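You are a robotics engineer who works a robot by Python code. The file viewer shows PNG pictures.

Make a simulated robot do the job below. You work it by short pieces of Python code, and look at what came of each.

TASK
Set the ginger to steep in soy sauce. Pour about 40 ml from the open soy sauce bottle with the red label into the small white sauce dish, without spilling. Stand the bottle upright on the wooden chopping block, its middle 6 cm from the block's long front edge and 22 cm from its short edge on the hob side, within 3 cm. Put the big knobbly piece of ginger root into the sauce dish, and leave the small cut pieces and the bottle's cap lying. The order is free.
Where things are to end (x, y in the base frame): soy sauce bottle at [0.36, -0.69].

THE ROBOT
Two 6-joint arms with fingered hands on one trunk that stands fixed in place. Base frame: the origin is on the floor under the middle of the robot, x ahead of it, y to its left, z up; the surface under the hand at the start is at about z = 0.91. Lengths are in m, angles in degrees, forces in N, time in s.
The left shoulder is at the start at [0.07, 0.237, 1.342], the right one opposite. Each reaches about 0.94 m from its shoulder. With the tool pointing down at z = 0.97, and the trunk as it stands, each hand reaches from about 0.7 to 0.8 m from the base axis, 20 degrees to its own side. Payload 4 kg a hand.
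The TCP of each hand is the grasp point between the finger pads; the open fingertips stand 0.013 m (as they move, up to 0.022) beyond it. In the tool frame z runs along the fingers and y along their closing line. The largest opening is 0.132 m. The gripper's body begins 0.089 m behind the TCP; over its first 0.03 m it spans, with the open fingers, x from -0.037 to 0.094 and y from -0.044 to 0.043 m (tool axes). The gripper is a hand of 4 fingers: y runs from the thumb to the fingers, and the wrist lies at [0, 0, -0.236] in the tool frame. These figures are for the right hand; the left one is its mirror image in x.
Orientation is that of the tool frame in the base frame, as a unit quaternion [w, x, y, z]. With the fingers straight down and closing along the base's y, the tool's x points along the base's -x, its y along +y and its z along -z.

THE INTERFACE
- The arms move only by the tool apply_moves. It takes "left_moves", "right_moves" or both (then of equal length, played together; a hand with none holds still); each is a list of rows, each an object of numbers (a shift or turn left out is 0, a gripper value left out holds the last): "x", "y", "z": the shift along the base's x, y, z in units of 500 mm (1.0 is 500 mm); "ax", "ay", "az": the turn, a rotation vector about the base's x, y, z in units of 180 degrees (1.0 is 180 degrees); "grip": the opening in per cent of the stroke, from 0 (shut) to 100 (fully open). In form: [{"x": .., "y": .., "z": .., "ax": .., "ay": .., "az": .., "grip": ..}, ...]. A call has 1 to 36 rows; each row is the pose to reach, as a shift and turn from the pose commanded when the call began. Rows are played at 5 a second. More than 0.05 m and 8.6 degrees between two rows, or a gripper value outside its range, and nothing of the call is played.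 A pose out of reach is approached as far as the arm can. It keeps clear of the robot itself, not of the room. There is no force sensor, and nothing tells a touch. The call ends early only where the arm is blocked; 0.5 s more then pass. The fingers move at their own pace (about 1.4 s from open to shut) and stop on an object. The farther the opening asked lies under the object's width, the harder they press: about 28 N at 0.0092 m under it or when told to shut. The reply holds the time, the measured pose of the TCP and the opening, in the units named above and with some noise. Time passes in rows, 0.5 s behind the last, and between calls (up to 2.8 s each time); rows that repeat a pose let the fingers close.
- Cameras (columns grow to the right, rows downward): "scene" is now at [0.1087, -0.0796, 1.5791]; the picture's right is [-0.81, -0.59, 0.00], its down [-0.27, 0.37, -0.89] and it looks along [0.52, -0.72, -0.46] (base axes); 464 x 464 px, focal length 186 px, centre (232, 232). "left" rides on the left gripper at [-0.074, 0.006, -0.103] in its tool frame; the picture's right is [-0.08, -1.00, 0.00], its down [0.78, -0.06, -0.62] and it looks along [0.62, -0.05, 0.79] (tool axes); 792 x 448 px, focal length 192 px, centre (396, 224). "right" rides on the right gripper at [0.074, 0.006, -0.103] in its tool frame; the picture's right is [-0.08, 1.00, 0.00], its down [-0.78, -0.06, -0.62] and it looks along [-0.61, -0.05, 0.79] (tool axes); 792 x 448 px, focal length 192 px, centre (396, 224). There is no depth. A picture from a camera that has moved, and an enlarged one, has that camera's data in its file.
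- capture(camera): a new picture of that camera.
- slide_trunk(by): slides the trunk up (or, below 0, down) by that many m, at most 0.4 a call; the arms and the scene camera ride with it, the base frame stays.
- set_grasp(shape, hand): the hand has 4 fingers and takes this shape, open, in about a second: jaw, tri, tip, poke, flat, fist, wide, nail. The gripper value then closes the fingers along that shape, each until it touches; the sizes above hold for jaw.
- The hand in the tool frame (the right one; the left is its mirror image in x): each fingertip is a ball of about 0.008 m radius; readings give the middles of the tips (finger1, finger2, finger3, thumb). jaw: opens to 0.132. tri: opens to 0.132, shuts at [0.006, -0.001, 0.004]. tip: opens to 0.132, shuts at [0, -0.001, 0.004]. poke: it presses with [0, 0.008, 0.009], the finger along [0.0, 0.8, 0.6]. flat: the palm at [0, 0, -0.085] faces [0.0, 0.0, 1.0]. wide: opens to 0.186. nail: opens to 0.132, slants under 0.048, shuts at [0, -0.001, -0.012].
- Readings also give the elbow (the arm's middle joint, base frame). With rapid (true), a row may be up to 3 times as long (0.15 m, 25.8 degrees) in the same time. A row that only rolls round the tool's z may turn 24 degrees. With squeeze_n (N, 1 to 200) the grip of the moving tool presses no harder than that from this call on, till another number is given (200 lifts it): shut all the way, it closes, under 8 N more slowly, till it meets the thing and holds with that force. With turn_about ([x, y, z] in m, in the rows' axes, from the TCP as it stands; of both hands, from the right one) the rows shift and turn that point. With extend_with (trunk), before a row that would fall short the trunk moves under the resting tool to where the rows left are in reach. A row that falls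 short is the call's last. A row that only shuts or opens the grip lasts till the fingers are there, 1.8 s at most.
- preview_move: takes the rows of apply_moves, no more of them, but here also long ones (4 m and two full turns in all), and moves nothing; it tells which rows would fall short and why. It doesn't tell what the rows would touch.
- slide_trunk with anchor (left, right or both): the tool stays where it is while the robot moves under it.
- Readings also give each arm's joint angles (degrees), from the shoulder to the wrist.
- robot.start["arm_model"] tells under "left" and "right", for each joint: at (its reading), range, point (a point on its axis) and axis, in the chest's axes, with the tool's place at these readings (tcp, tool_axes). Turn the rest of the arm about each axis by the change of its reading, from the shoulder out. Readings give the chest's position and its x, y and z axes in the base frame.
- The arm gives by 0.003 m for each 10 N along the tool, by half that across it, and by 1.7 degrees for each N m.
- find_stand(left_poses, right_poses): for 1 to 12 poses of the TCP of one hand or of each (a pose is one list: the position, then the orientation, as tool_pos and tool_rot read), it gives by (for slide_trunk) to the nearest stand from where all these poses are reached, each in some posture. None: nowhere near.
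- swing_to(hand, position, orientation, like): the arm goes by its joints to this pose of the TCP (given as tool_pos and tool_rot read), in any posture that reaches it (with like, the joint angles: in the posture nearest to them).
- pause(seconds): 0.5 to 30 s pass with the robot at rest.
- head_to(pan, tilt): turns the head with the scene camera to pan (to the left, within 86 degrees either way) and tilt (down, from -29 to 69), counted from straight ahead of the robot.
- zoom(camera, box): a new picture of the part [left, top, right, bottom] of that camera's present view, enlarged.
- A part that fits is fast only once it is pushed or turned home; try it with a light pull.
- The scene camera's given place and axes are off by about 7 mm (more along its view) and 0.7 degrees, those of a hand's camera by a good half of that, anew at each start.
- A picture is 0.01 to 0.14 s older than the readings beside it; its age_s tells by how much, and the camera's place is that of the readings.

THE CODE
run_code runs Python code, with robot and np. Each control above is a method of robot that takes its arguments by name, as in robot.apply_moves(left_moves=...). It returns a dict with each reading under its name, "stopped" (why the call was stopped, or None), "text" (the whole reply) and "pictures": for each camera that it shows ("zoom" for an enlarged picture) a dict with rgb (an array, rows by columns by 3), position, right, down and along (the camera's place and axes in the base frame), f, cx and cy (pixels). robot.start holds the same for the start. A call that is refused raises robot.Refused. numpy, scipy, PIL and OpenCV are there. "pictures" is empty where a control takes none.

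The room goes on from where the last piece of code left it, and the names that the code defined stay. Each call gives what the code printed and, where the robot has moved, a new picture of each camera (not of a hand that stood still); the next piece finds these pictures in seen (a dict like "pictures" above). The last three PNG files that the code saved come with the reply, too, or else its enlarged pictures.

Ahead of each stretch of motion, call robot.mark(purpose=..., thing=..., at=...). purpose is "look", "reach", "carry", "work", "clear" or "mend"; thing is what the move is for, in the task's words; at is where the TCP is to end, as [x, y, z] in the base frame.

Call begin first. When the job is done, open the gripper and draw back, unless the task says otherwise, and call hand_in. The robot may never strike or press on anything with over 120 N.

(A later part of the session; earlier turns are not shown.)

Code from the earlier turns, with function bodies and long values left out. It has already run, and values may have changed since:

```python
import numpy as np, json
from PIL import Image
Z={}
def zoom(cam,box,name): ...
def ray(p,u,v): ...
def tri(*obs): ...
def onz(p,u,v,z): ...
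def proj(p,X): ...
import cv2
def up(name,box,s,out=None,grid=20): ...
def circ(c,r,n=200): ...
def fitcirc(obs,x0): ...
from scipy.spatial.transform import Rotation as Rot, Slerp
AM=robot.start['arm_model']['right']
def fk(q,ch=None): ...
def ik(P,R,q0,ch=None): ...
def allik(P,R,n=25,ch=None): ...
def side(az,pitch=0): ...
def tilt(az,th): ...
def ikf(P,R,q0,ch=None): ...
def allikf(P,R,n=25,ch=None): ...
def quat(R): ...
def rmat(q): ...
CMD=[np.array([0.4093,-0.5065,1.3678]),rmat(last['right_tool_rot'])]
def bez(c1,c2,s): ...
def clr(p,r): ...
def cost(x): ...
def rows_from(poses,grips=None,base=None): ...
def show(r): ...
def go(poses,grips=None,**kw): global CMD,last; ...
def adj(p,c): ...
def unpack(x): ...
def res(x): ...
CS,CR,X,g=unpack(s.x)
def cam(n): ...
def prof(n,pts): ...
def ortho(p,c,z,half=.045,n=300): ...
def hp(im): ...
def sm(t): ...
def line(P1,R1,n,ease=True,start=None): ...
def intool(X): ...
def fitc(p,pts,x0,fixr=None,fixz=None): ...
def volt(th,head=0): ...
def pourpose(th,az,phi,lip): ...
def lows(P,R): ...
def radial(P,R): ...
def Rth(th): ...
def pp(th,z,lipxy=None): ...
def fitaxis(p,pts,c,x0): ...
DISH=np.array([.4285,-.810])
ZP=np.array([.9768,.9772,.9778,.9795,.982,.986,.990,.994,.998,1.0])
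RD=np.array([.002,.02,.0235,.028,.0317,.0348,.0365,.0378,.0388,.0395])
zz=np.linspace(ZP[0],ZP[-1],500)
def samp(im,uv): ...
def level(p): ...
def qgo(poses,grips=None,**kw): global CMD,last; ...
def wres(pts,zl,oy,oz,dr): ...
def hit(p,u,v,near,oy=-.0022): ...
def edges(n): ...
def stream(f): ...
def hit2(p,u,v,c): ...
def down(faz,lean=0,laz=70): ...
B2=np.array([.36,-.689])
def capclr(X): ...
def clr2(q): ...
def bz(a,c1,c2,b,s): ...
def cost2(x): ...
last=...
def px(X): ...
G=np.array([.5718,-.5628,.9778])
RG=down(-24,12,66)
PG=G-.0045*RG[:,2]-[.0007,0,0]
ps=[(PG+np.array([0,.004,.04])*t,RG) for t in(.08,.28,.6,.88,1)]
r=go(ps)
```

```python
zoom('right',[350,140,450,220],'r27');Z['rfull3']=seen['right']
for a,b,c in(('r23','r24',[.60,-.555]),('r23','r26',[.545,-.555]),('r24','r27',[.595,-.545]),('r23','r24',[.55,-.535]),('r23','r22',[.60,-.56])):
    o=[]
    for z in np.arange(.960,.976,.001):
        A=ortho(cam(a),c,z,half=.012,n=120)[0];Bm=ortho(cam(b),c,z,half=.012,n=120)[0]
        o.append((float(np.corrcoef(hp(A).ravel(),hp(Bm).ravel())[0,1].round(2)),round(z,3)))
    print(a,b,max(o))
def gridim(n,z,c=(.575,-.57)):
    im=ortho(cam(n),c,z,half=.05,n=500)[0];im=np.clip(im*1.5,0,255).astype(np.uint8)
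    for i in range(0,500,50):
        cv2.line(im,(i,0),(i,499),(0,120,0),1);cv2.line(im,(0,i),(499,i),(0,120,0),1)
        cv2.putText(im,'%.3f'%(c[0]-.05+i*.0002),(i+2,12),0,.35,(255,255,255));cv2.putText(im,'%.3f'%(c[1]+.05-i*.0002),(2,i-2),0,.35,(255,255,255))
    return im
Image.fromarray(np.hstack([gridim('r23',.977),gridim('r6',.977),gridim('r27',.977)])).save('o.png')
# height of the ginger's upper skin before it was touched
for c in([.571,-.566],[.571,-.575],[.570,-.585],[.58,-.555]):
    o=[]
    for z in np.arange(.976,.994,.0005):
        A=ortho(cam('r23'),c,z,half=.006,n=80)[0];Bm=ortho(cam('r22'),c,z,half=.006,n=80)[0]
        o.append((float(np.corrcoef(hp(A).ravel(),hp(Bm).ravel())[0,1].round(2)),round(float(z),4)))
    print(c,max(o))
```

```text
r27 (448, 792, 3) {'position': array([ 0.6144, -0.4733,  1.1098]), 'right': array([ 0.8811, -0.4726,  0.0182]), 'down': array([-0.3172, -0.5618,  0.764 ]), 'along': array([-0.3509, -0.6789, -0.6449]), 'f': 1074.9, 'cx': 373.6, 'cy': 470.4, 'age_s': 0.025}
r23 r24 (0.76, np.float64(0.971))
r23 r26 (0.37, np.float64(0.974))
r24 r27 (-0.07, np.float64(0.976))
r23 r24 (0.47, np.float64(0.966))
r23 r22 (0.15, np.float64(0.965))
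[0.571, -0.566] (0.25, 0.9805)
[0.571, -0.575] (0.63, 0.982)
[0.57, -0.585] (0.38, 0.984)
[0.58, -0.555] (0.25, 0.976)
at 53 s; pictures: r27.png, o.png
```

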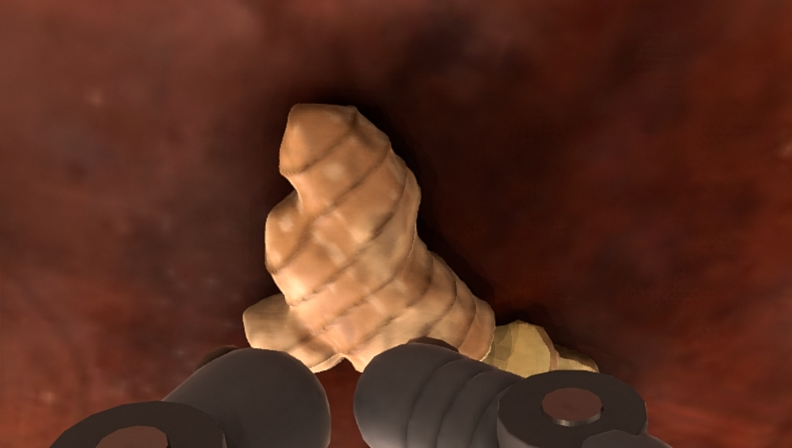

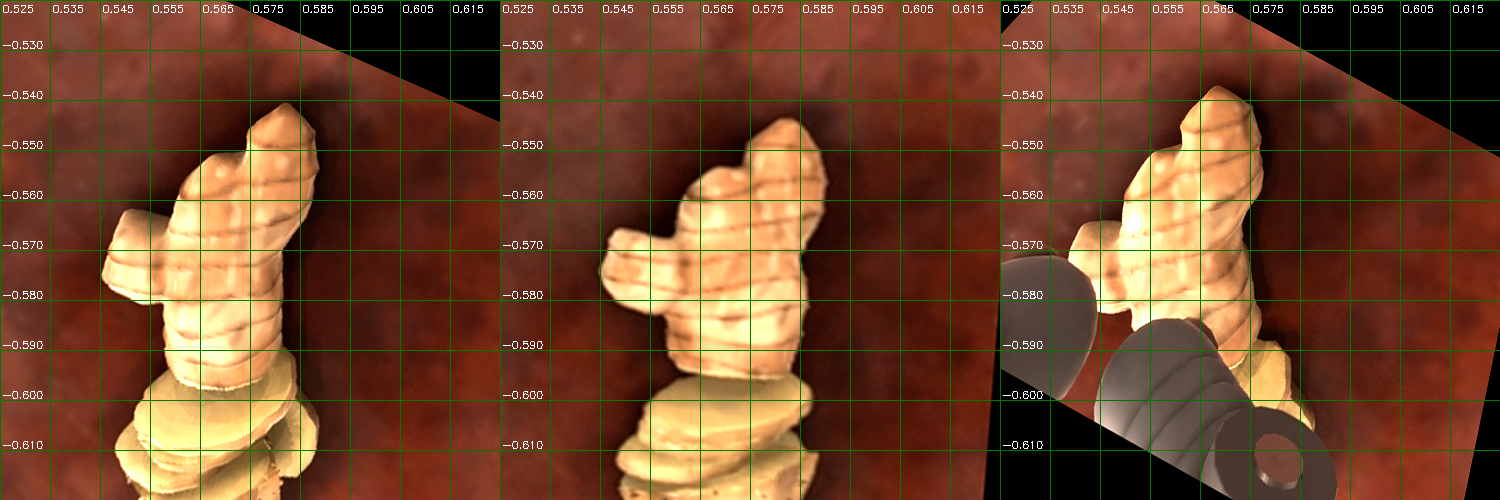

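```python
RG=down(-19,5,71);G=np.array([.5628,-.5635,.973]);PG=G-.0045*RG[:,2]
robot.mark(purpose="mend",thing="ginger root",at=[float(v) for v in PG])
P0,R0=CMD;ps=[]
rs=line(PG,RG,5)
for i,t in enumerate((.02,.08,.25,.52,.78,.93,1)):
    P,R=rs[min(i,4)];P=P.copy();P[2]=P0[2]+(PG[2]-P0[2])*t;ps.append((P,R))
r=go(ps,[37]*7);print(r['right_fingertips'])
zoom('right',[330,160,470,280],'r28')
```

```text
t 54.3 stopped None pos [0.5635, -0.5627, 0.9838] rot [0.029, 0.813, 0.58, -0.036] w 0.0497 q [29.6, 34.7, 0.0, 63.7, 24.6, -97.3, 3.5] chest [-0.0017, 0.0012, 1.4429]
  err [0.0006 0.0004 0.0063] [-0.38 -0.2   0.02]
[[0.0229, 0.1025, -0.0116], [-0.0006, 0.0331, 0.0054], [-0.0224, 0.1022, -0.0127], [-0.0003, -0.0333, 0.0029]]
r28 (448, 792, 3) {'position': array([ 0.5944, -0.4858,  1.08  ]), 'right': array([ 0.919 , -0.3941,  0.0127]), 'down': array([-0.2946, -0.6651,  0.6862]), 'along': array([-0.262 , -0.6344, -0.7272]), 'f': 716.6, 'cx': 381.1, 'cy': 238.9, 'age_s': 0.034}
at 54 s; pictures: scene, right, r28.png
```

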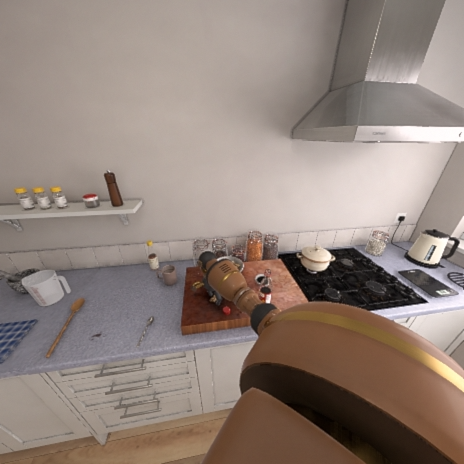

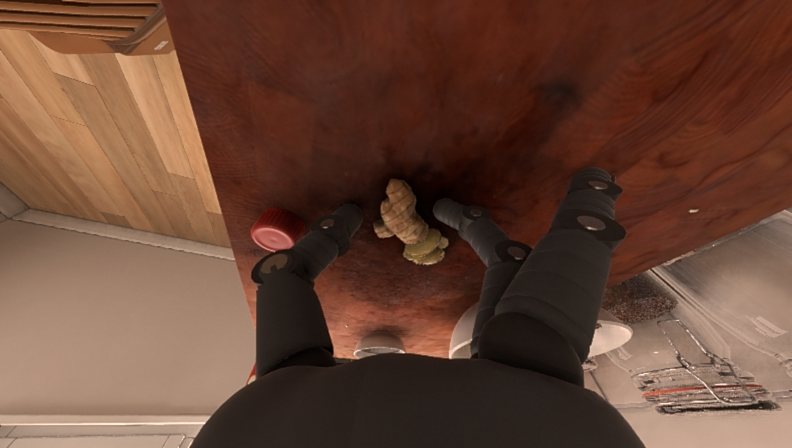

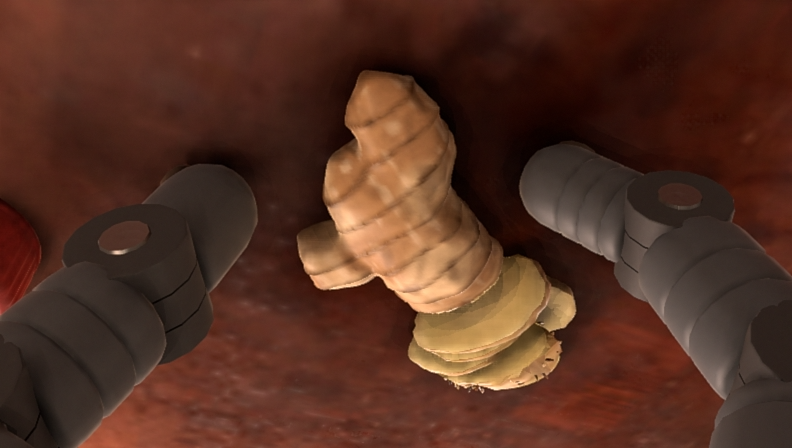

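```python
r=go([(PG+[0,0,.001],RG)]*2,[15,0],squeeze_n=6);print(r['right_fingertips'])
zoom('right',[330,160,470,280],'r29')
```

```text
t 55.2 stopped None pos [0.5615, -0.5623, 0.9841] rot [0.025, 0.812, 0.582, -0.038] w 0.038 q [29.6, 34.7, 0.0, 63.8, 24.7, -97.7, 3.4] chest [-0.0016, 0.0012, 1.4427]
  err [-0.0014  0.0008  0.0056] [-0.13  0.26  0.25]
[[0.0229, 0.1025, -0.0116], [-0.0003, 0.0248, 0.0047], [-0.0224, 0.1022, -0.0127], [-0.0006, -0.0289, 0.0036]]
r29 (448, 792, 3) {'position': array([ 0.5954, -0.485 ,  1.079 ]), 'right': array([ 0.9191, -0.3941,  0.0061]), 'down': array([-0.2903, -0.6661,  0.6871]), 'along': array([-0.2667, -0.6333, -0.7266]), 'f': 716.6, 'cx': 381.1, 'cy': 238.9, 'age_s': 0.013}
at 55 s; pictures: scene, right, r29.png
```

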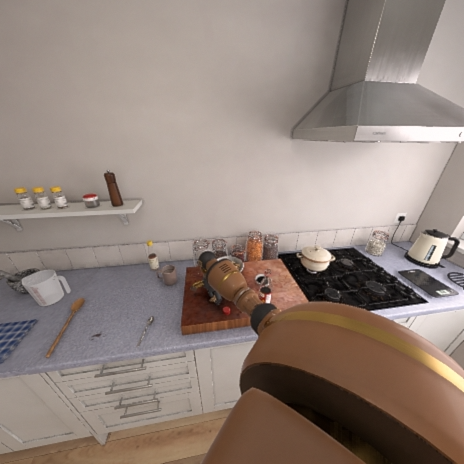

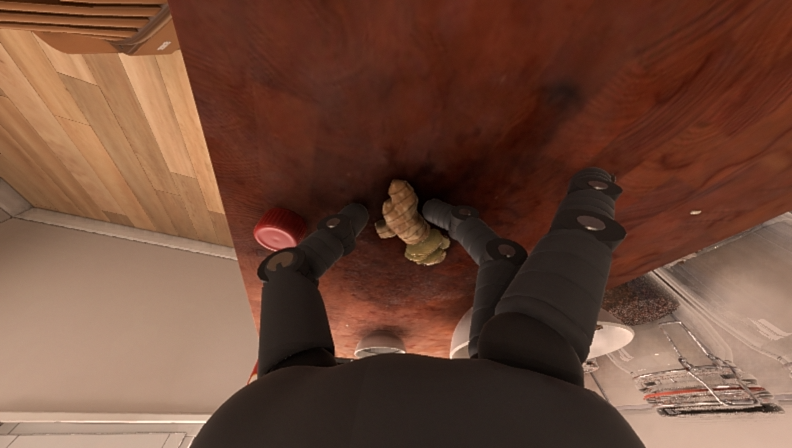

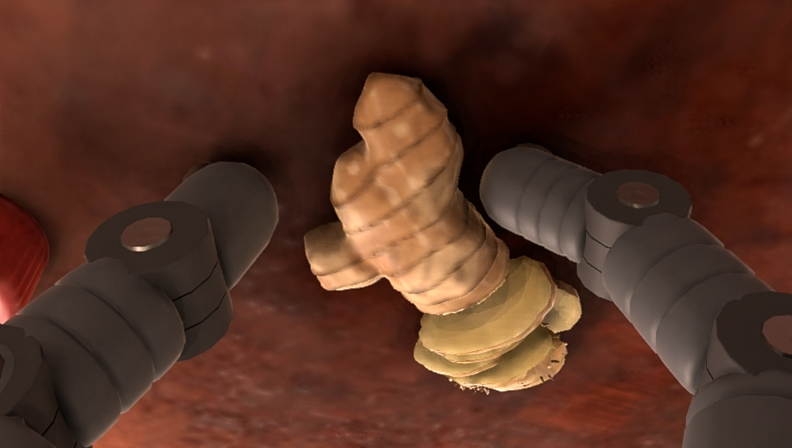

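```python
zoom('right',[330,160,470,280],'r30')
```

```text
r30 (448, 792, 3) {'position': array([ 0.5954, -0.485 ,  1.079 ]), 'right': array([ 0.9191, -0.3941,  0.0061]), 'down': array([-0.2903, -0.6661,  0.6871]), 'along': array([-0.2667, -0.6333, -0.7266]), 'f': 716.6, 'cx': 381.1, 'cy': 238.9, 'age_s': 0.013}
at 55 s; pictures: r30.png
```

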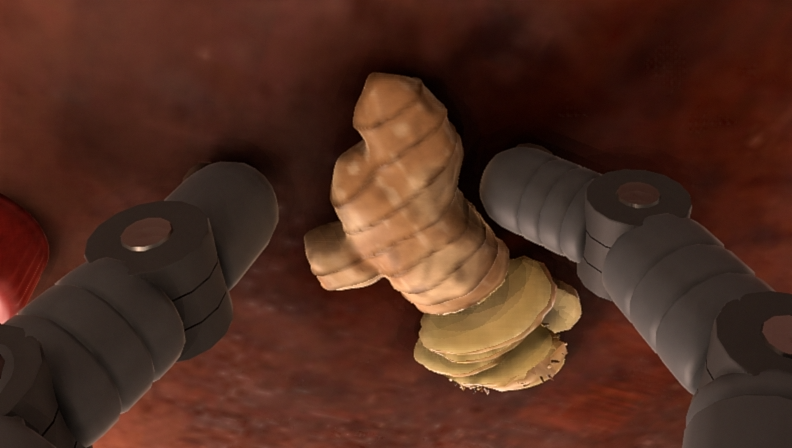

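```python
r=go([(PG+[0,0,.0042],RG)]*3,[0,0,0],squeeze_n=7);print(r['right_fingertips'])
zoom('right',[330,160,470,280],'r31')
```

```text
t 56.3 stopped None pos [0.5623, -0.5609, 0.9838] rot [0.027, 0.812, 0.582, -0.036] w 0.0172 q [29.3, 34.8, 0.0, 64.4, 24.8, -97.9, 3.7] chest [-0.0005, -0.0, 1.4435]
  err [-0.0006  0.0022  0.0021] [-0.18 -0.05  0.27]
[[0.0229, 0.1025, -0.0116], [0.0001, 0.0172, 0.0064], [-0.0224, 0.1022, -0.0127], [-0.0001, -0.0209, 0.0045]]
r31 (448, 792, 3) {'position': array([ 0.5949, -0.4844,  1.0808]), 'right': array([ 0.9185, -0.3954,  0.0078]), 'down': array([-0.293, -0.667,  0.685]), 'along': array([-0.2657, -0.6315, -0.7285]), 'f': 716.6, 'cx': 381.1, 'cy': 238.9, 'age_s': 0.041}
at 56 s; pictures: scene, right, r31.png
```

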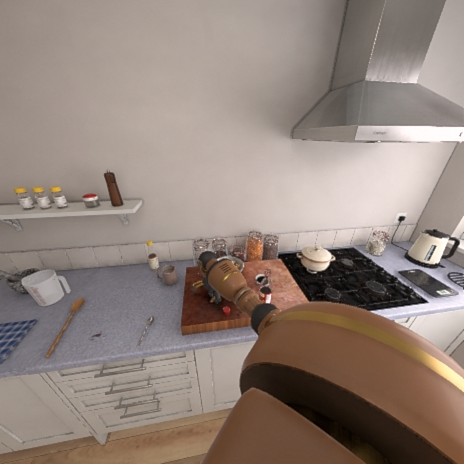

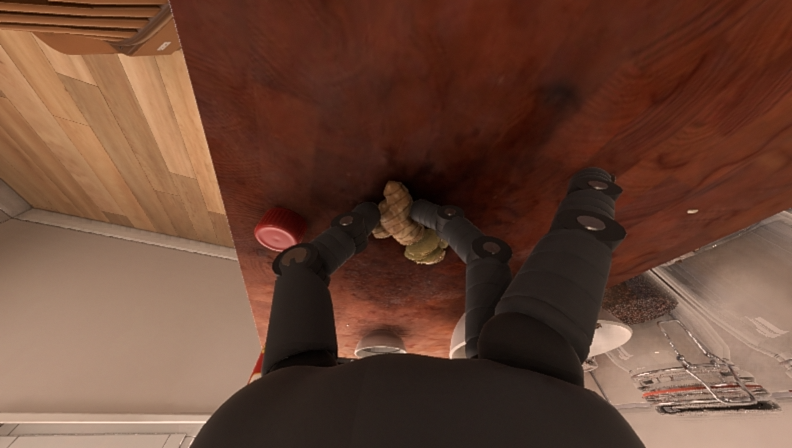

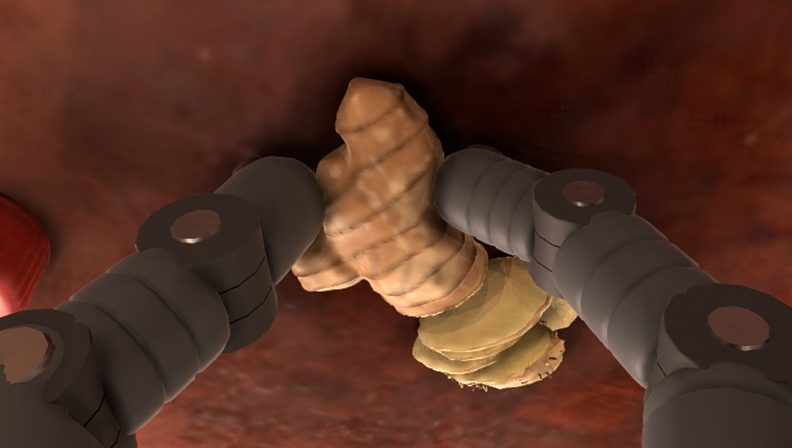

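```python
robot.mark(purpose="carry",thing="ginger root",at=[float(DISH[0]),float(DISH[1]),.993])
P0=CMD[0].copy()
r=go([(P0+[0,0,dz],RG) for dz in(.003,.009,.017,.025,.033)]);print(r['right_fingertips'])
zoom('right',[330,160,470,280],'r32')
zoom('scene',[195,270,245,320],'s19')
```

```text
t 57.9 stopped None pos [0.5631, -0.5633, 1.0158] rot [0.028, 0.813, 0.581, -0.038] w 0.0186 q [30.1, 36.4, 0.0, 67.8, 26.2, -101.9, 4.5] chest [-0.0, -0.0005, 1.4435]
  err [ 0.0002 -0.0002  0.0011] [-0.41  0.06  0.11]
[[0.0228, 0.0841, 0.0018], [-0.0003, 0.015, 0.005], [-0.0231, 0.0803, 0.0023], [0.0002, -0.0199, 0.0028]]
r32 (448, 792, 3) {'position': array([ 0.594 , -0.4862,  1.1122]), 'right': array([ 0.9188, -0.3944,  0.0106]), 'down': array([-0.2938, -0.6661,  0.6855]), 'along': array([-0.2633, -0.633 , -0.7279]), 'f': 716.6, 'cx': 381.1, 'cy': 238.9, 'age_s': 0.016}
s19 (464, 464, 3) {'position': array([ 0.1088, -0.0797,  1.6796]), 'right': array([-0.807 , -0.5906,  0.0002]), 'down': array([-0.2725,  0.372 , -0.8873]), 'along': array([ 0.5239, -0.7161, -0.4612]), 'f': 1729.8, 'cx': 343.4, 'cy': -352.6, 'age_s': 0.035}
at 58 s; pictures: scene, right, r32.png, s19.png
```

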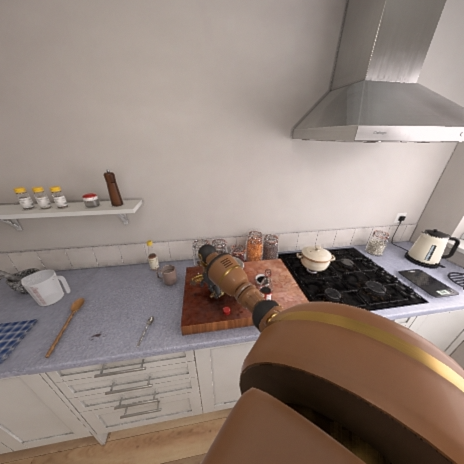

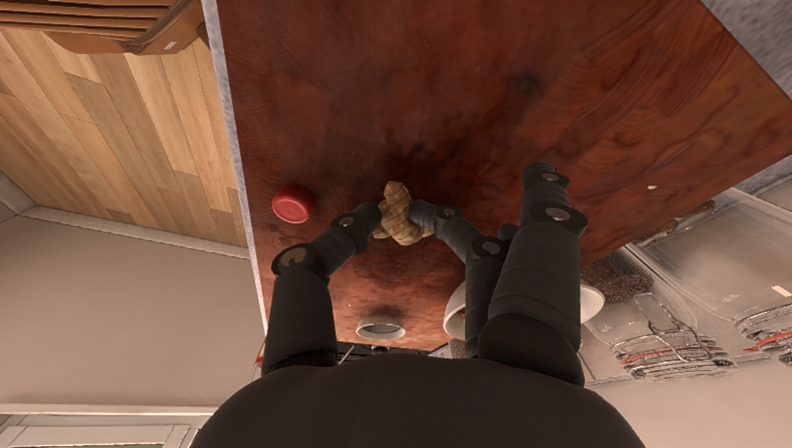

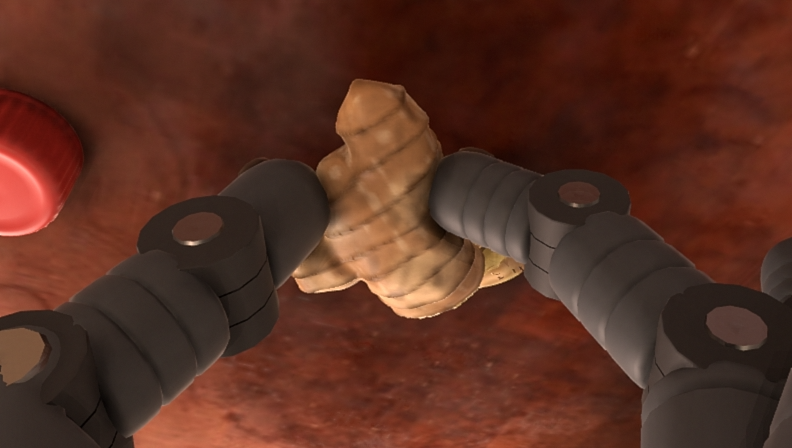

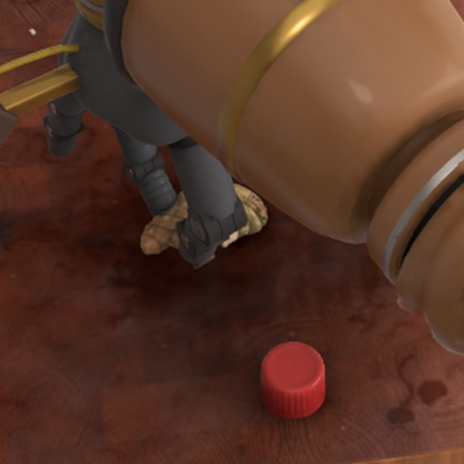

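```python
p0=adj(robot.start['pictures']['scene'],CS)
_,_,pts0=fk(AM['at'],np.array(robot.start['chest position']));A_,B_=pts0[4],pts0[5];ua=(B_-A_)/np.linalg.norm(B_-A_)
print('elbow',pts0[3],'fore',A_,B_,ua,AM['axis'][4])
for u,v in[(248,160),(248,181),(265,152),(262,196),(277,148),(272,200),(300,156),(298,200),(318,162),(315,199),(332,168),(328,201),(350,173),(348,205),(235,152),(387,178)]:
    o,d=ray(p0,u,v);n_=np.cross(d,ua);M=np.stack([d,-ua,n_],1);t=np.linalg.solve(M,B_-o)
    print((u,v),'from wrist',round(-t[1],3),'r',round(abs(t[2])*np.linalg.norm(n_),3))
CH=np.array(last['chest position'])
def armclr(q):
    p,r,pts=fk(q);u=(pts[4]-pts[5]);u/=np.linalg.norm(u);ds=np.linspace(0,.3,31)
    return capclr(pts[5]+ds[:,None]*u),ds
for lean,laz in((9,71),(15,71),(15,40),(22,40),(15,20),(25,20),(25,50)):
    R=down(-30,lean,laz);q,e=ik(np.array([*DISH,.997]),R,[27,55,0,43,32,-81,-16]);c,ds=armclr(q)
    print(lean,laz,q.round(0),round(e,4),'axis clr',c.min().round(3),'at',ds[c.argmin()],fk(q)[2][[3,5]].round(3).tolist())
```

```text
elbow [ 0.0776 -0.5775  1.4565] fore [ 0.1889 -0.5741  1.4796] [ 0.4096 -0.5065  1.5054] [0.9502 0.2911 0.1111] [0.9503, 0.2907, 0.111]
(248, 160) from wrist 0.032 r 0.022
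(248, 181) from wrist 0.042 r 0.029
(265, 152) from wrist 0.071 r 0.046
(262, 196) from wrist 0.087 r 0.058
(277, 148) from wrist 0.097 r 0.058
(272, 200) from wrist 0.114 r 0.063
(300, 156) from wrist 0.152 r 0.049
(298, 200) from wrist 0.175 r 0.05
(318, 162) from wrist 0.194 r 0.042
(315, 199) from wrist 0.212 r 0.04
(332, 168) from wrist 0.227 r 0.034
(328, 201) from wrist 0.241 r 0.038
(350, 173) from wrist 0.266 r 0.03
(348, 205) from wrist 0.285 r 0.038
(235, 152) from wrist -0.005 r 0.035
(387, 178) from wrist 0.337 r 0.032
9 71 [ 33.  55.   0.  34.  35. -81. -12.] 0.0 axis clr 0.072 at 0.1 [[0.207, -0.53, 1.286], [0.441, -0.775, 1.23]]
15 71 [ 27.  55.   0.  42.  32. -81.  -6.] 0.0 axis clr 0.064 at 0.09 [[0.192, -0.529, 1.273], [0.448, -0.752, 1.225]]
15 40 [ 54.  49.   0.  10.  12. -77. -17.] 0.0073 axis clr 0.088 at 0.11 [[0.277, -0.509, 1.332], [0.474, -0.769, 1.226]]
22 40 [ 55.  47.   0.  10.   3. -77. -13.] 0.0146 axis clr 0.09 at 0.11 [[0.287, -0.5, 1.328], [0.493, -0.75, 1.217]]
15 20 [ 54.  50.   0.  10.  13. -79. -18.] 0.0733 axis clr 0.09 at 0.11 [[0.276, -0.511, 1.334], [0.472, -0.772, 1.229]]
25 20 [ 55.  47.   0.  10.   2. -81. -14.] 0.1253 axis clr 0.093 at 0.11 [[0.288, -0.499, 1.329], [0.497, -0.748, 1.22]]
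25 50 [ 40.  48.   0.  30.  10. -83.  -7.] 0.0 axis clr 0.069 at 0.12 [[0.248, -0.503, 1.279], [0.493, -0.734, 1.211]]
at 58 s; pictures: none, as the robot has not moved
```

```python
def armgap(q):
    p,r,pts=fk(q);u=(pts[4]-pts[5]);u/=np.linalg.norm(u);ds=np.linspace(0,.3,31)
    rad=np.interp(ds,[0,.04,.06,.085,.115,.15,.19,.23,.3],[.036,.036,.05,.06,.062,.053,.044,.038,.036])
    # nearest gap between the forearm's discs and the bottle's top ring and neck
    t=np.linspace(0,2*np.pi,16,endpoint=False);BP=np.concatenate([np.c_[B2[0]+rb*np.cos(t),B2[1]+rb*np.sin(t),z+0*t] for z,rb in((1.169,.0135),(1.155,.017),(1.11,.018),(1.07,.03))])
    w=BP-pts[5];al=w@u;pe=np.linalg.norm(w-al[:,None]*u,axis=1)
    fa=np.hypot(np.maximum(pe[:,None]-rad[None],0),al[:,None]-ds[None]).min()
    hs=np.linspace(.05,.236,12);hand=(capclr(p-hs[:,None]*r[:,2])-np.interp(hs,[.05,.09,.14,.17,.236],[.07,.05,.046,.036,.036])).min()
    return round(fa,3),round(hand,3)
for laz in(40,50,60,71,90,130,170,190,210):
    o=[]
    for lean in(3,6,9,14,20,27,35,45):
        R=down(-25,lean,laz);q,e=ik(np.array([*DISH+[.002,.003],.999]),R,[27,55,0,43,32,-81,-16])
        if e<1e-3: o.append((lean,int(q[3]),*[float(x) for x in armgap(q)]))
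    print(laz,o)
```

```text
40 []
50 [(3, 12, 0.028, 0.037), (6, 21, 0.021, 0.036), (9, 24, 0.017, 0.035), (14, 28, 0.012, 0.034), (20, 30, 0.01, 0.033), (27, 31, 0.012, 0.032), (35, 28, 0.024, 0.031), (45, 18, 0.05, 0.03)]
60 [(3, 19, 0.023, 0.036), (6, 26, 0.018, 0.035), (9, 31, 0.014, 0.034), (14, 36, 0.007, 0.032), (20, 40, 0.002, 0.03), (27, 43, 0.002, 0.028), (35, 44, 0.006, 0.026), (45, 42, 0.026, 0.024)]
71 [(3, 22, 0.021, 0.036), (6, 30, 0.016, 0.034), (9, 35, 0.012, 0.033), (14, 42, 0.006, 0.03), (20, 47, 0.001, 0.027), (27, 52, 0.001, 0.024), (35, 55, 0.001, 0.021), (45, 56, 0.012, 0.018)]
90 [(3, 26, 0.02, 0.035), (6, 34, 0.015, 0.033), (9, 41, 0.011, 0.031), (14, 49, 0.006, 0.027), (20, 56, 0.002, 0.023), (27, 62, 0.0, 0.019), (35, 67, 0.0, 0.014), (45, 70, 0.004, 0.003)]
130 [(3, 27, 0.02, 0.035), (6, 37, 0.018, 0.032), (9, 44, 0.018, 0.03), (14, 53, 0.023, 0.026), (20, 61, 0.028, 0.021), (27, 68, 0.011, -0.002), (35, 74, 0.009, -0.023), (45, 79, 0.019, -0.029)]
170 [(3, 23, 0.023, 0.036), (6, 31, 0.023, 0.034), (9, 37, 0.026, 0.032), (14, 43, 0.035, 0.03), (20, 49, 0.05, 0.027), (27, 54, 0.064, 0.024), (35, 57, 0.067, 0.021), (45, 59, 0.078, 0.017)]
190 [(3, 16, 0.027, 0.037), (6, 23, 0.026, 0.036), (9, 28, 0.028, 0.035), (14, 32, 0.036, 0.034), (20, 35, 0.048, 0.032), (27, 37, 0.063, 0.031), (35, 37, 0.079, 0.03), (45, 33, 0.094, 0.029)]
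210 []
at 58 s; pictures: none, as the robot has not moved
```

```python
RD_=down(-25,10,175)
off=np.array([-.004,-.003,.006]);PD=np.r_[DISH-(RD_@off)[:2],.998];print(PD)
P0,R0=CMD[0].copy(),CMD[1].copy();PH=PD+[0,0,.037]
ctrl=np.array([P0,P0+[0,-.005,.09],[.555,-.72,1.10],[.47,-.81,1.11],PH+[0,0,.055],PH])
from math import comb
def bzn(C,t): n=len(C)-1;return sum(comb(n,i)*t**i*(1-t)**(n-i)*C[i] for i in range(n+1))
n=18;w=Rot.from_matrix(RD_@R0.T).as_rotvec();ps=[];q=np.array(last['right_joint angles'])
for i in range(1,n+1):
    t=i/n;t=.6*sm(t)+.4*t;P=bzn(ctrl,t);R=Rot.from_rotvec(w*sm(t)).as_matrix()@R0;ps.append((P,R))
    q,e=ik(P,R,q);H=P+np.array([[0,-.073,-.045],[.096,0,-.11],[0,-.044,-.12]])@R.T
    print(P.round(3),q.round(0),round(e,4),armgap(q),capclr(H).min().round(3),'spare tip',(P+R@[-.023,.09,.01]).round(3))
q,e=ik(PD,RD_,q);print(q.round(0),e,armgap(q))
pv=robot.preview_move(right_moves=rows_from(ps+[(PD,RD_)]));print(pv['text'])
```

```text
[ 0.4318 -0.8075  0.998 ]
[ 0.563 -0.565  1.026] [  31.   37.    0.   68.   27. -103.    5.] 0.0 (np.float64(0.134), np.float64(0.142)) 0.173 spare tip [ 0.64  -0.617  1.018]
[ 0.562 -0.57   1.04 ] [  31.   38.    0.   69.   28. -104.    5.] 0.0 (np.float64(0.133), np.float64(0.142)) 0.172 spare tip [ 0.64  -0.622  1.032]
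[ 0.561 -0.581  1.054] [  32.   39.    0.   69.   29. -105.    4.] 0.0 (np.float64(0.129), np.float64(0.139)) 0.167 spare tip [ 0.638 -0.633  1.047]
[ 0.558 -0.598  1.067] [  33.   42.    0.   68.   31. -105.    3.] 0.0 (np.float64(0.122), np.float64(0.132)) 0.156 spare tip [ 0.635 -0.651  1.06 ]
[ 0.553 -0.621  1.078] [  34.   44.    0.   66.   33. -104.    2.] 0.0 (np.float64(0.112), np.float64(0.121)) 0.14 spare tip [ 0.63  -0.674  1.072]
[ 0.546 -0.649  1.087] [  34.   47.    0.   63.   35. -103.   -0.] 0.0 (np.float64(0.103), np.float64(0.105)) 0.12 spare tip [ 0.622 -0.702  1.082]
[ 0.535 -0.679  1.093] [  35.   50.    0.   60.   38. -100.   -3.] 0.0 (np.float64(0.094), np.float64(0.088)) 0.097 spare tip [ 0.611 -0.732  1.089]
[ 0.522 -0.708  1.097] [ 34.  53.   0.  57.  41. -98.  -6.] 0.0 (np.float64(0.089), np.float64(0.074)) 0.077 spare tip [ 0.598 -0.763  1.093]
[ 0.507 -0.736  1.098] [ 34.  56.   0.  53.  44. -95.  -8.] 0.0 (np.float64(0.086), np.float64(0.064)) 0.063 spare tip [ 0.582 -0.791  1.096]
[ 0.491 -0.759  1.096] [ 33.  59.   0.  51.  48. -92. -11.] 0.0 (np.float64(0.086), np.float64(0.058)) 0.057 spare tip [ 0.566 -0.816  1.096]
[ 0.476 -0.778  1.093] [ 31.  61.   0.  48.  51. -90. -12.] 0.0 (np.float64(0.085), np.float64(0.055)) 0.058 spare tip [ 0.55  -0.835  1.093]
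[ 0.462 -0.791  1.087] [ 28.  63.   0.  47.  55. -87. -14.] 0.0 (np.float64(0.084), np.float64(0.053)) 0.061 spare tip [ 0.535 -0.849  1.089]
[ 0.45 -0.8   1.08] [ 26.  64.   0.  46.  59. -85. -15.] 0.0 (np.float64(0.083), np.float64(0.052)) 0.063 spare tip [ 0.524 -0.858  1.082]
[ 0.442 -0.804  1.071] [ 23.  65.   0.  46.  62. -83. -15.] 0.0 (np.float64(0.08), np.float64(0.049)) 0.063 spare tip [ 0.515 -0.863  1.074]
[ 0.437 -0.807  1.061] [ 21.  65.   0.  45.  63. -81. -16.] 0.0 (np.float64(0.075), np.float64(0.045)) 0.062 spare tip [ 0.509 -0.865  1.064]
[ 0.433 -0.807  1.051] [ 20.  65.   0.  45.  64. -80. -16.] 0.0 (np.float64(0.069), np.float64(0.042)) 0.06 spare tip [ 0.506 -0.866  1.055]
[ 0.432 -0.808  1.042] [ 20.  65.   0.  44.  64. -79. -17.] 0.0 (np.float64(0.063), np.float64(0.039)) 0.057 spare tip [ 0.505 -0.866  1.046]
[ 0.432 -0.808  1.035] [ 20.  64.   0.  43.  64. -78. -17.] 0.0 (np.float64(0.057), np.float64(0.037)) 0.057 spare tip [ 0.504 -0.866  1.038]
[ 24.  60.   0.  36.  59. -75. -21.] 1.7543789783812567e-10 (np.float64(0.027), np.float64(0.034))
every row is in reach
right fingertips at the last pose, as now bent (base frame): [[0.517, -0.822, 1.012], [0.446, -0.814, 0.996], [0.495, -0.863, 1.008], [0.415, -0.8, 0.993]]
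at 58 s; pictures: scene
```

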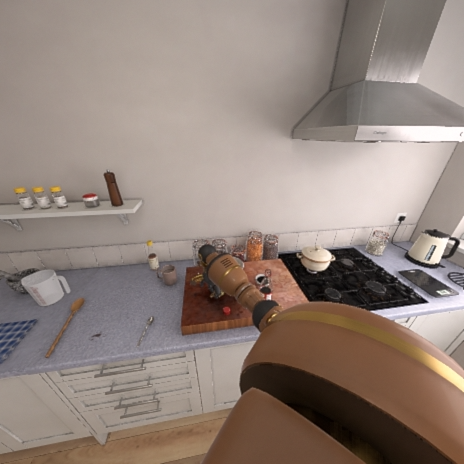

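```python
robot.mark(purpose="carry",thing="ginger root",at=[float(v) for v in PD])
r=go(ps);print(r['right_fingertips'])
zoom('right',[300,120,500,290],'r33')
zoom('scene',[235,240,305,310],'s20')
```

```text
t 62.0 stopped None pos [0.4325, -0.8067, 1.037] rot [0.054, 0.84, 0.535, 0.069] w 0.0189 q [19.3, 64.5, 0.0, 44.0, 64.5, -78.2, -16.5] chest [0.0006, -0.0, 1.4418]
  err [0.0007 0.0008 0.002 ] [-0.1  -0.05 -0.02]
[[0.0233, 0.0779, 0.0041], [-0.0003, 0.015, 0.005], [-0.0223, 0.0778, 0.0033], [-0.0002, -0.0185, 0.0035]]
r33 (448, 792, 3) {'position': array([ 0.4507, -0.7384,  1.1444]), 'right': array([ 0.8572, -0.49  ,  0.1586]), 'down': array([-0.4885, -0.6758,  0.552 ]), 'along': array([-0.1632, -0.5506, -0.8187]), 'f': 505.8, 'cx': 385.5, 'cy': 274.1, 'age_s': 0.029}
s20 (464, 464, 3) {'position': array([ 0.1092, -0.0798,  1.6796]), 'right': array([-0.807 , -0.5906,  0.0004]), 'down': array([-0.2727,  0.3721, -0.8872]), 'along': array([ 0.5238, -0.7161, -0.4614]), 'f': 1235.6, 'cx': -19.9, 'cy': -53.0, 'age_s': 0.048}
at 62 s; pictures: scene, right, r33.png, s20.png
```

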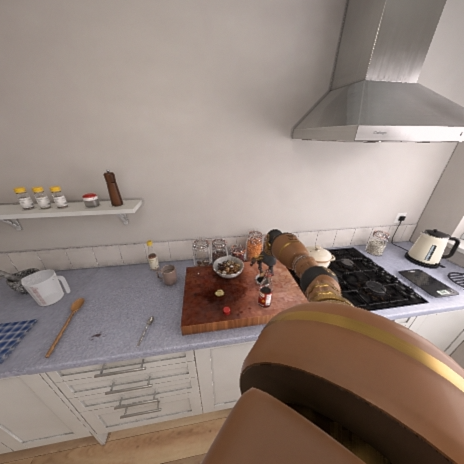

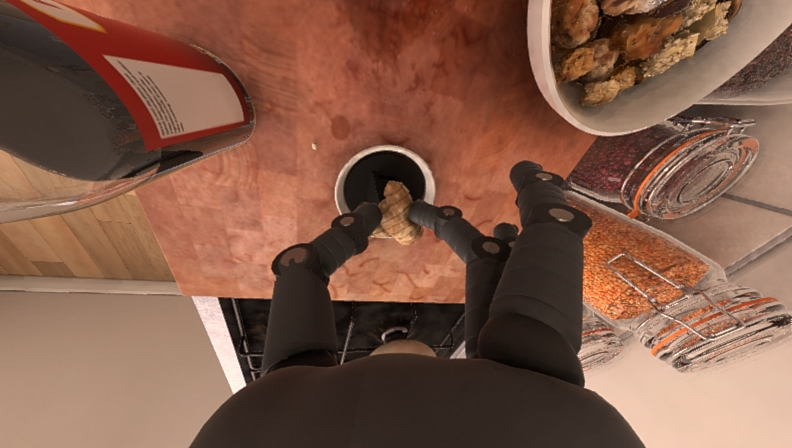

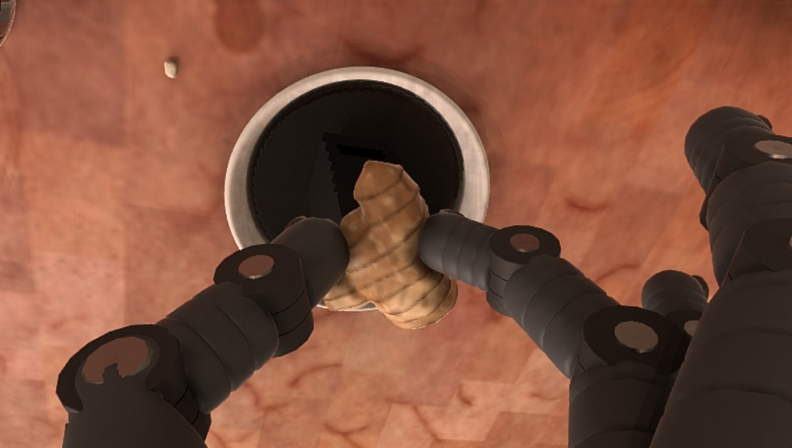

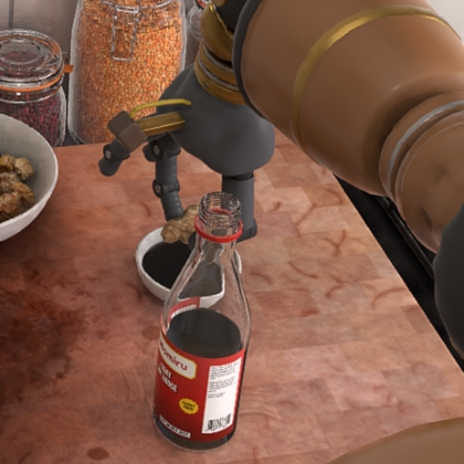

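```python
c33=cam('r33');Pt=np.array(last['right_tool_pos']);Rt=rmat(last['right_tool_rot'])
for z in(.9985,1.0005): print(fitc(c33,[(224,200),(240,140),(290,87),(360,66),(430,85),(475,130),(490,185),(240,250)],[*DISH,z,.042],fixz=z))
def att(u,v,ax,val):
    o,d=ray(c33,u,v);o=Rt.T@(o-Pt);d=Rt.T@d;return o+d*(val-o[ax])/d[ax]
print('thumb dip',att(256,265,0,.009),att(215,277,0,.009),'finger dip',att(523,241,0,.008),att(560,243,0,.008))
GO=np.array([att(u,v,2,.004) for u,v in[(370,161),(403,166),(425,210),(457,290),(445,318),(415,329),(390,320),(345,310),(324,303),(341,222)]]);print(GO)
for zt in(1.000,1.003,1.006):
  for sh in(0,.003):
    P=np.r_[PD[:2]+sh*RD_[:2,1],zt];o=[]
    for c,rr in((att(256,265,0,.009)*[0,1,1]-[0,.004,0],.0105),(att(523,241,0,.008)*[0,1,1]+[0,.004,0],.0095),(np.array([0,-.024,.0035]),.009)):
        Xw=P+RD_@c;rad=np.linalg.norm(Xw[:2]-DISH);o.append(round(np.hypot(np.interp(zz,ZP,RD)-rad,zz+.001-Xw[2]).min()-rr,4))
    W=P+GO@RD_.T;print(zt,sh,o,'ginger r',np.linalg.norm(W[:,:2]-DISH,axis=1).max().round(4),'z',W[:,2].min().round(4),W[:,2].max().round(4))
```

```text
(array([ 0.4275, -0.8068,  0.9985,  0.0422]), np.float64(0.0003292267274441277))
(array([ 0.4278, -0.8058,  1.0005,  0.0417]), np.float64(0.0003247220372100748))
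thumb dip [ 0.009  -0.0325 -0.0096] [ 0.009  -0.0413 -0.0132] finger dip [ 0.008   0.0304 -0.0052] [ 0.008   0.0385 -0.007 ]
[[ 0.0268 -0.0043  0.004 ]
 [ 0.0249  0.0032  0.004 ]
 [ 0.0127  0.008   0.004 ]
 [-0.0138  0.016   0.004 ]
 [-0.0242  0.0127  0.004 ]
 [-0.0279  0.0037  0.004 ]
 [-0.0237 -0.0034  0.004 ]
 [-0.0188 -0.016   0.004 ]
 [-0.0157 -0.0216  0.004 ]
 [ 0.0108 -0.0132  0.004 ]]
1.0 0 [np.float64(-0.006), np.float64(0.0012), np.float64(0.0046)] ginger r 0.0306 z 0.9916 0.9981
1.0 0.003 [np.float64(-0.0034), np.float64(0.0003), np.float64(0.0055)] ginger r 0.0306 z 0.9916 0.9981
1.003 0 [np.float64(-0.0039), np.float64(0.004), np.float64(0.0066)] ginger r 0.0306 z 0.9946 1.0011
1.003 0.003 [np.float64(-0.0019), np.float64(0.0033), np.float64(0.0084)] ginger r 0.0306 z 0.9946 1.0011
1.006 0 [np.float64(-0.0013), np.float64(0.0068), np.float64(0.0076)] ginger r 0.0306 z 0.9976 1.0041
1.006 0.003 [np.float64(0.0003), np.float64(0.0063), np.float64(0.0104)] ginger r 0.0306 z 0.9976 1.0041
at 62 s; pictures: none, as the robot has not moved
```

```python
DISH2=np.array([.4278,-.8072]);RD2=down(-25,5,180)
PD=np.r_[DISH2-(RD2@[-.001,-.0015,0])[:2]-[.0005,.0006],1.0012]
q,e=ik(PD+[0,0,.002],RD2,last['right_joint angles']);print(PD,q.round(0),e,armgap(q))
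ps=line(PD,RD2,7)
pv=robot.preview_move(right_moves=rows_from(ps));print(pv['text'])
if pv['text'].startswith('every') and armgap(q)[0]>.02:
    robot.mark(purpose="carry",thing="ginger root",at=[float(v) for v in PD])
    r=go(ps);print(r['right_fingertips'])
    zoom('right',[300,120,500,290],'r34')
    zoom('scene',[235,240,305,310],'s21')
```

```text
[ 0.4291 -0.8075  1.0012] [ 34.  58.   0.  28.  48. -80. -24.] 1.359478746796478e-13 (np.float64(0.027), np.float64(0.035))
every row is in reach
right fingertips at the last pose, as now bent (base frame): [[0.51, -0.82, 1.005], [0.443, -0.814, 0.998], [0.49, -0.862, 1.005], [0.412, -0.8, 0.998]]
t 63.8 stopped None pos [0.4295, -0.809, 1.0018] rot [0.027, 0.842, 0.538, 0.036] w 0.0189 q [34.2, 57.7, 0.0, 28.1, 48.4, -79.2, -24.4] chest [0.0007, -0.0006, 1.4424]
  err [ 0.0004 -0.0015  0.0006] [-0.4  -0.14  0.14]
[[0.0233, 0.0779, 0.0041], [-0.0003, 0.015, 0.005], [-0.0223, 0.0778, 0.0033], [-0.0002, -0.0185, 0.0035]]
r34 (448, 792, 3) {'position': array([ 0.4575, -0.7435,  1.1075]), 'right': array([ 0.8677, -0.4905,  0.0804]), 'down': array([-0.4398, -0.6824,  0.5838]), 'along': array([-0.2315, -0.5419, -0.8079]), 'f': 505.8, 'cx': 385.5, 'cy': 274.1, 'age_s': 0.021}
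s21 (464, 464, 3) {'position': array([ 0.1085, -0.0799,  1.6796]), 'right': array([-0.807 , -0.5906,  0.    ]), 'down': array([-0.2723,  0.3721, -0.8873]), 'along': array([ 0.524 , -0.7161, -0.4611]), 'f': 1235.6, 'cx': -19.9, 'cy': -53.0, 'age_s': 0.039}
at 64 s; pictures: scene, right, r34.png, s21.png
```

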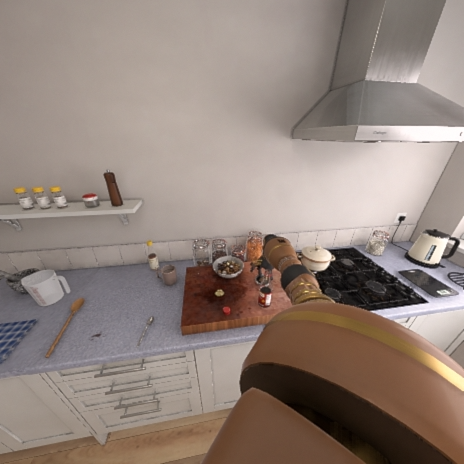

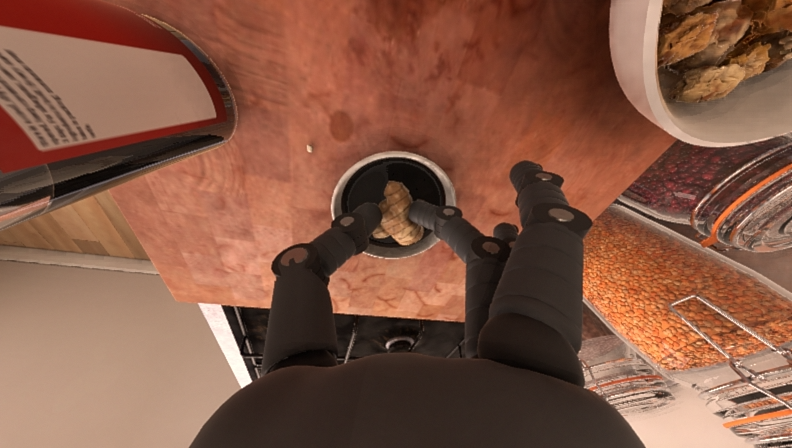

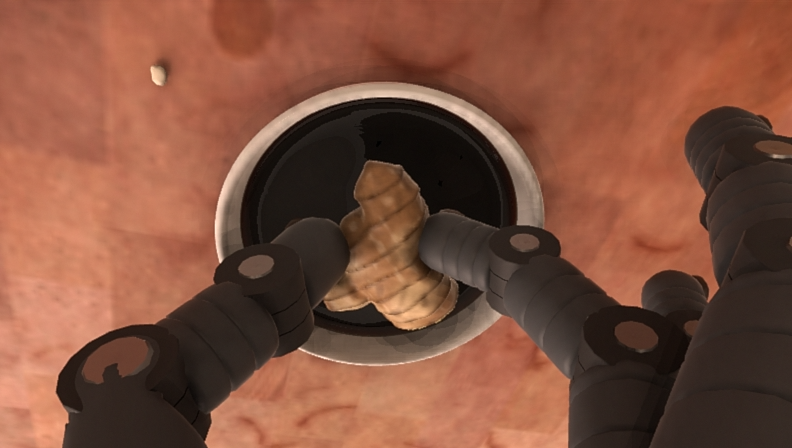

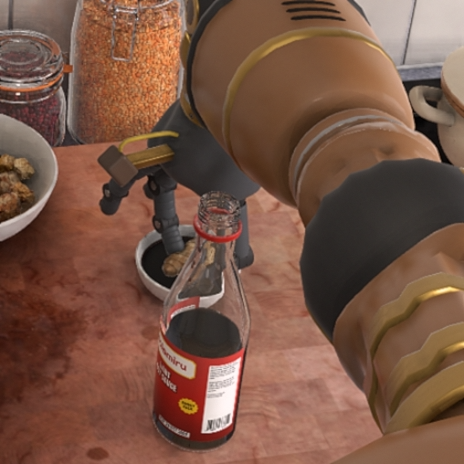

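```python
robot.mark(purpose="clear",thing="ginger root",at=[float(PD[0]),float(PD[1]),1.14])
P0=CMD[0].copy()
r=go([(P0,RD2),(P0+[0,0,.003],RD2),(P0+[0,0,.010],RD2),(P0+[0,0,.022],RD2)],[23,24,26,30]);print(r['right_fingertips'])
zoom('right',[300,120,500,290],'r35')
```

```text
t 65.7 stopped None pos [0.4297, -0.8096, 1.0261] rot [0.027, 0.842, 0.537, 0.035] w 0.0394 q [31.4, 59.9, 0.0, 33.6, 51.1, -82.2, -21.7] chest [0.0007, -0.0004, 1.4424]
  err [ 0.0006 -0.0021  0.0029] [-0.46 -0.05  0.04]
[[0.023, 0.104, -0.0125], [0.0001, 0.0277, 0.0053], [-0.0227, 0.102, -0.0121], [0.0, -0.0284, 0.0037]]
r35 (448, 792, 3) {'position': array([ 0.4563, -0.7438,  1.1308]), 'right': array([ 0.868 , -0.4898,  0.0813]), 'down': array([-0.4394, -0.6815,  0.5852]), 'along': array([-0.2313, -0.5437, -0.8068]), 'f': 505.8, 'cx': 385.5, 'cy': 274.1, 'age_s': 0.045}
at 66 s; pictures: scene, right, r35.png
```

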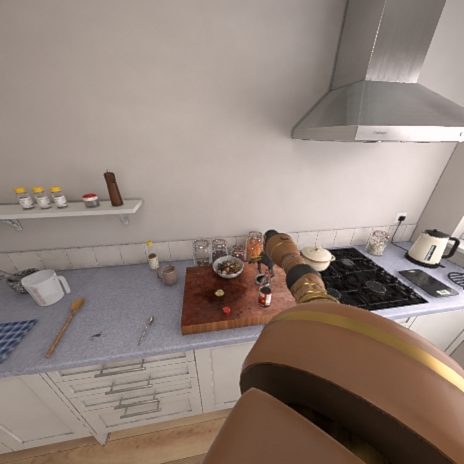

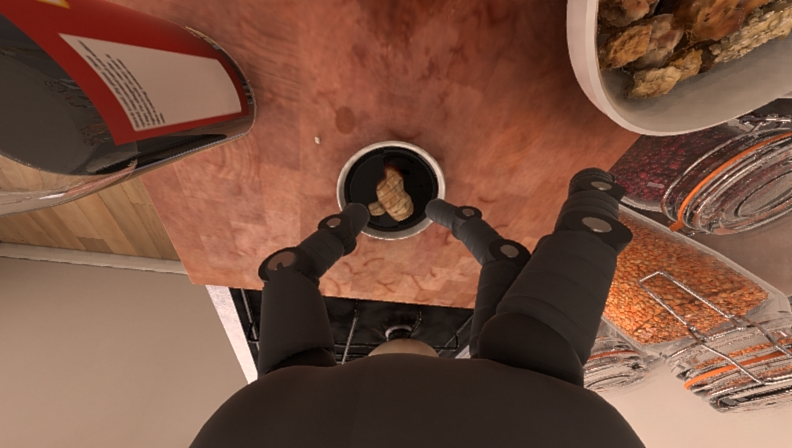

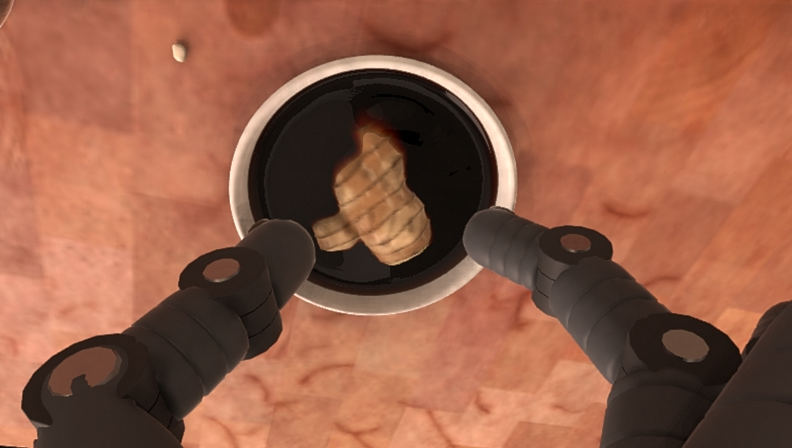

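```python
PE=np.array([.445,-.80,1.20]);ps=line(PE,RD2,8)
q=np.array(last['right_joint angles'])
for P,R in ps: q,e=ik(P,R,q);print(q.round(0),round(e,4),armgap(q))
pv=robot.preview_move(right_moves=rows_from(ps));print(pv['text'])
if pv['text'].startswith('every'):
    robot.mark(purpose="clear",thing="ginger root",at=[float(v) for v in PE])
    r=go(ps,[32,40,55,70,85,100,100,100],squeeze_n=200)
    zoom('scene',[175,235,315,345],'s22')
    zoom('right',[200,20,520,230],'r36')
    zoom('scene',[244,268,288,312],'s23')
```

```text
[ 31.  60.   0.  35.  52. -83. -21.] 0.0 (np.float64(0.048), np.float64(0.037))
[ 30.  62.   0.  38.  53. -85. -19.] 0.0 (np.float64(0.063), np.float64(0.043))
[ 30.  64.   0.  42.  55. -89. -17.] 0.0 (np.float64(0.085), np.float64(0.05))
[ 31.  65.   0.  45.  55. -92. -15.] 0.0 (np.float64(0.11), np.float64(0.049))
[ 33.  67.   0.  47.  54. -96. -14.] 0.0 (np.float64(0.134), np.float64(0.052))
[ 36.  67.   0.  47.  53. -99. -14.] 0.0 (np.float64(0.155), np.float64(0.061))
[  40.   67.    0.   48.   51. -102.  -14.] 0.0 (np.float64(0.17), np.float64(0.071))
[  41.   67.    0.   48.   50. -103.  -14.] 0.0 (np.float64(0.175), np.float64(0.075))
every row is in reach
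right fingertips at the last pose, as now bent (base frame): [[0.547, -0.823, 1.222], [0.471, -0.812, 1.198], [0.526, -0.864, 1.22], [0.419, -0.788, 1.195]]
t 68.1 stopped None pos [0.4436, -0.7989, 1.2015] rot [0.022, 0.842, 0.537, 0.039] w 0.132 q [39.9, 67.8, 0.0, 48.6, 51.4, -102.8, -13.9] chest [0.0009, -0.0004, 1.4424]
  err [-0.0014  0.0011  0.0015] [ 0.27 -0.13  0.07]
s22 (464, 464, 3) {'position': array([ 0.1088, -0.0797,  1.6796]), 'right': array([-0.807 , -0.5906,  0.0002]), 'down': array([-0.2725,  0.372 , -0.8873]), 'along': array([ 0.5239, -0.7161, -0.4612]), 'f': 617.8, 'cx': 188.9, 'cy': 39.8, 'age_s': 0.018}
r36 (448, 792, 3) {'position': array([ 0.4713, -0.7351,  1.3084]), 'right': array([ 0.868 , -0.4904,  0.0776]), 'down': array([-0.4402, -0.688 ,  0.5769]), 'along': array([-0.2296, -0.5349, -0.8132]), 'f': 409.5, 'cx': 472.8, 'cy': 435.2, 'age_s': 0.033}
s23 (464, 464, 3) {'position': array([ 0.1088, -0.0797,  1.6796]), 'right': array([-0.807 , -0.5906,  0.0002]), 'down': array([-0.2725,  0.372 , -0.8873]), 'along': array([ 0.5239, -0.7161, -0.4612]), 'f': 1965.7, 'cx': -126.5, 'cy': -379.6, 'age_s': 0.018}
at 68 s; pictures: scene, right, s22.png, r36.png, s23.png
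```

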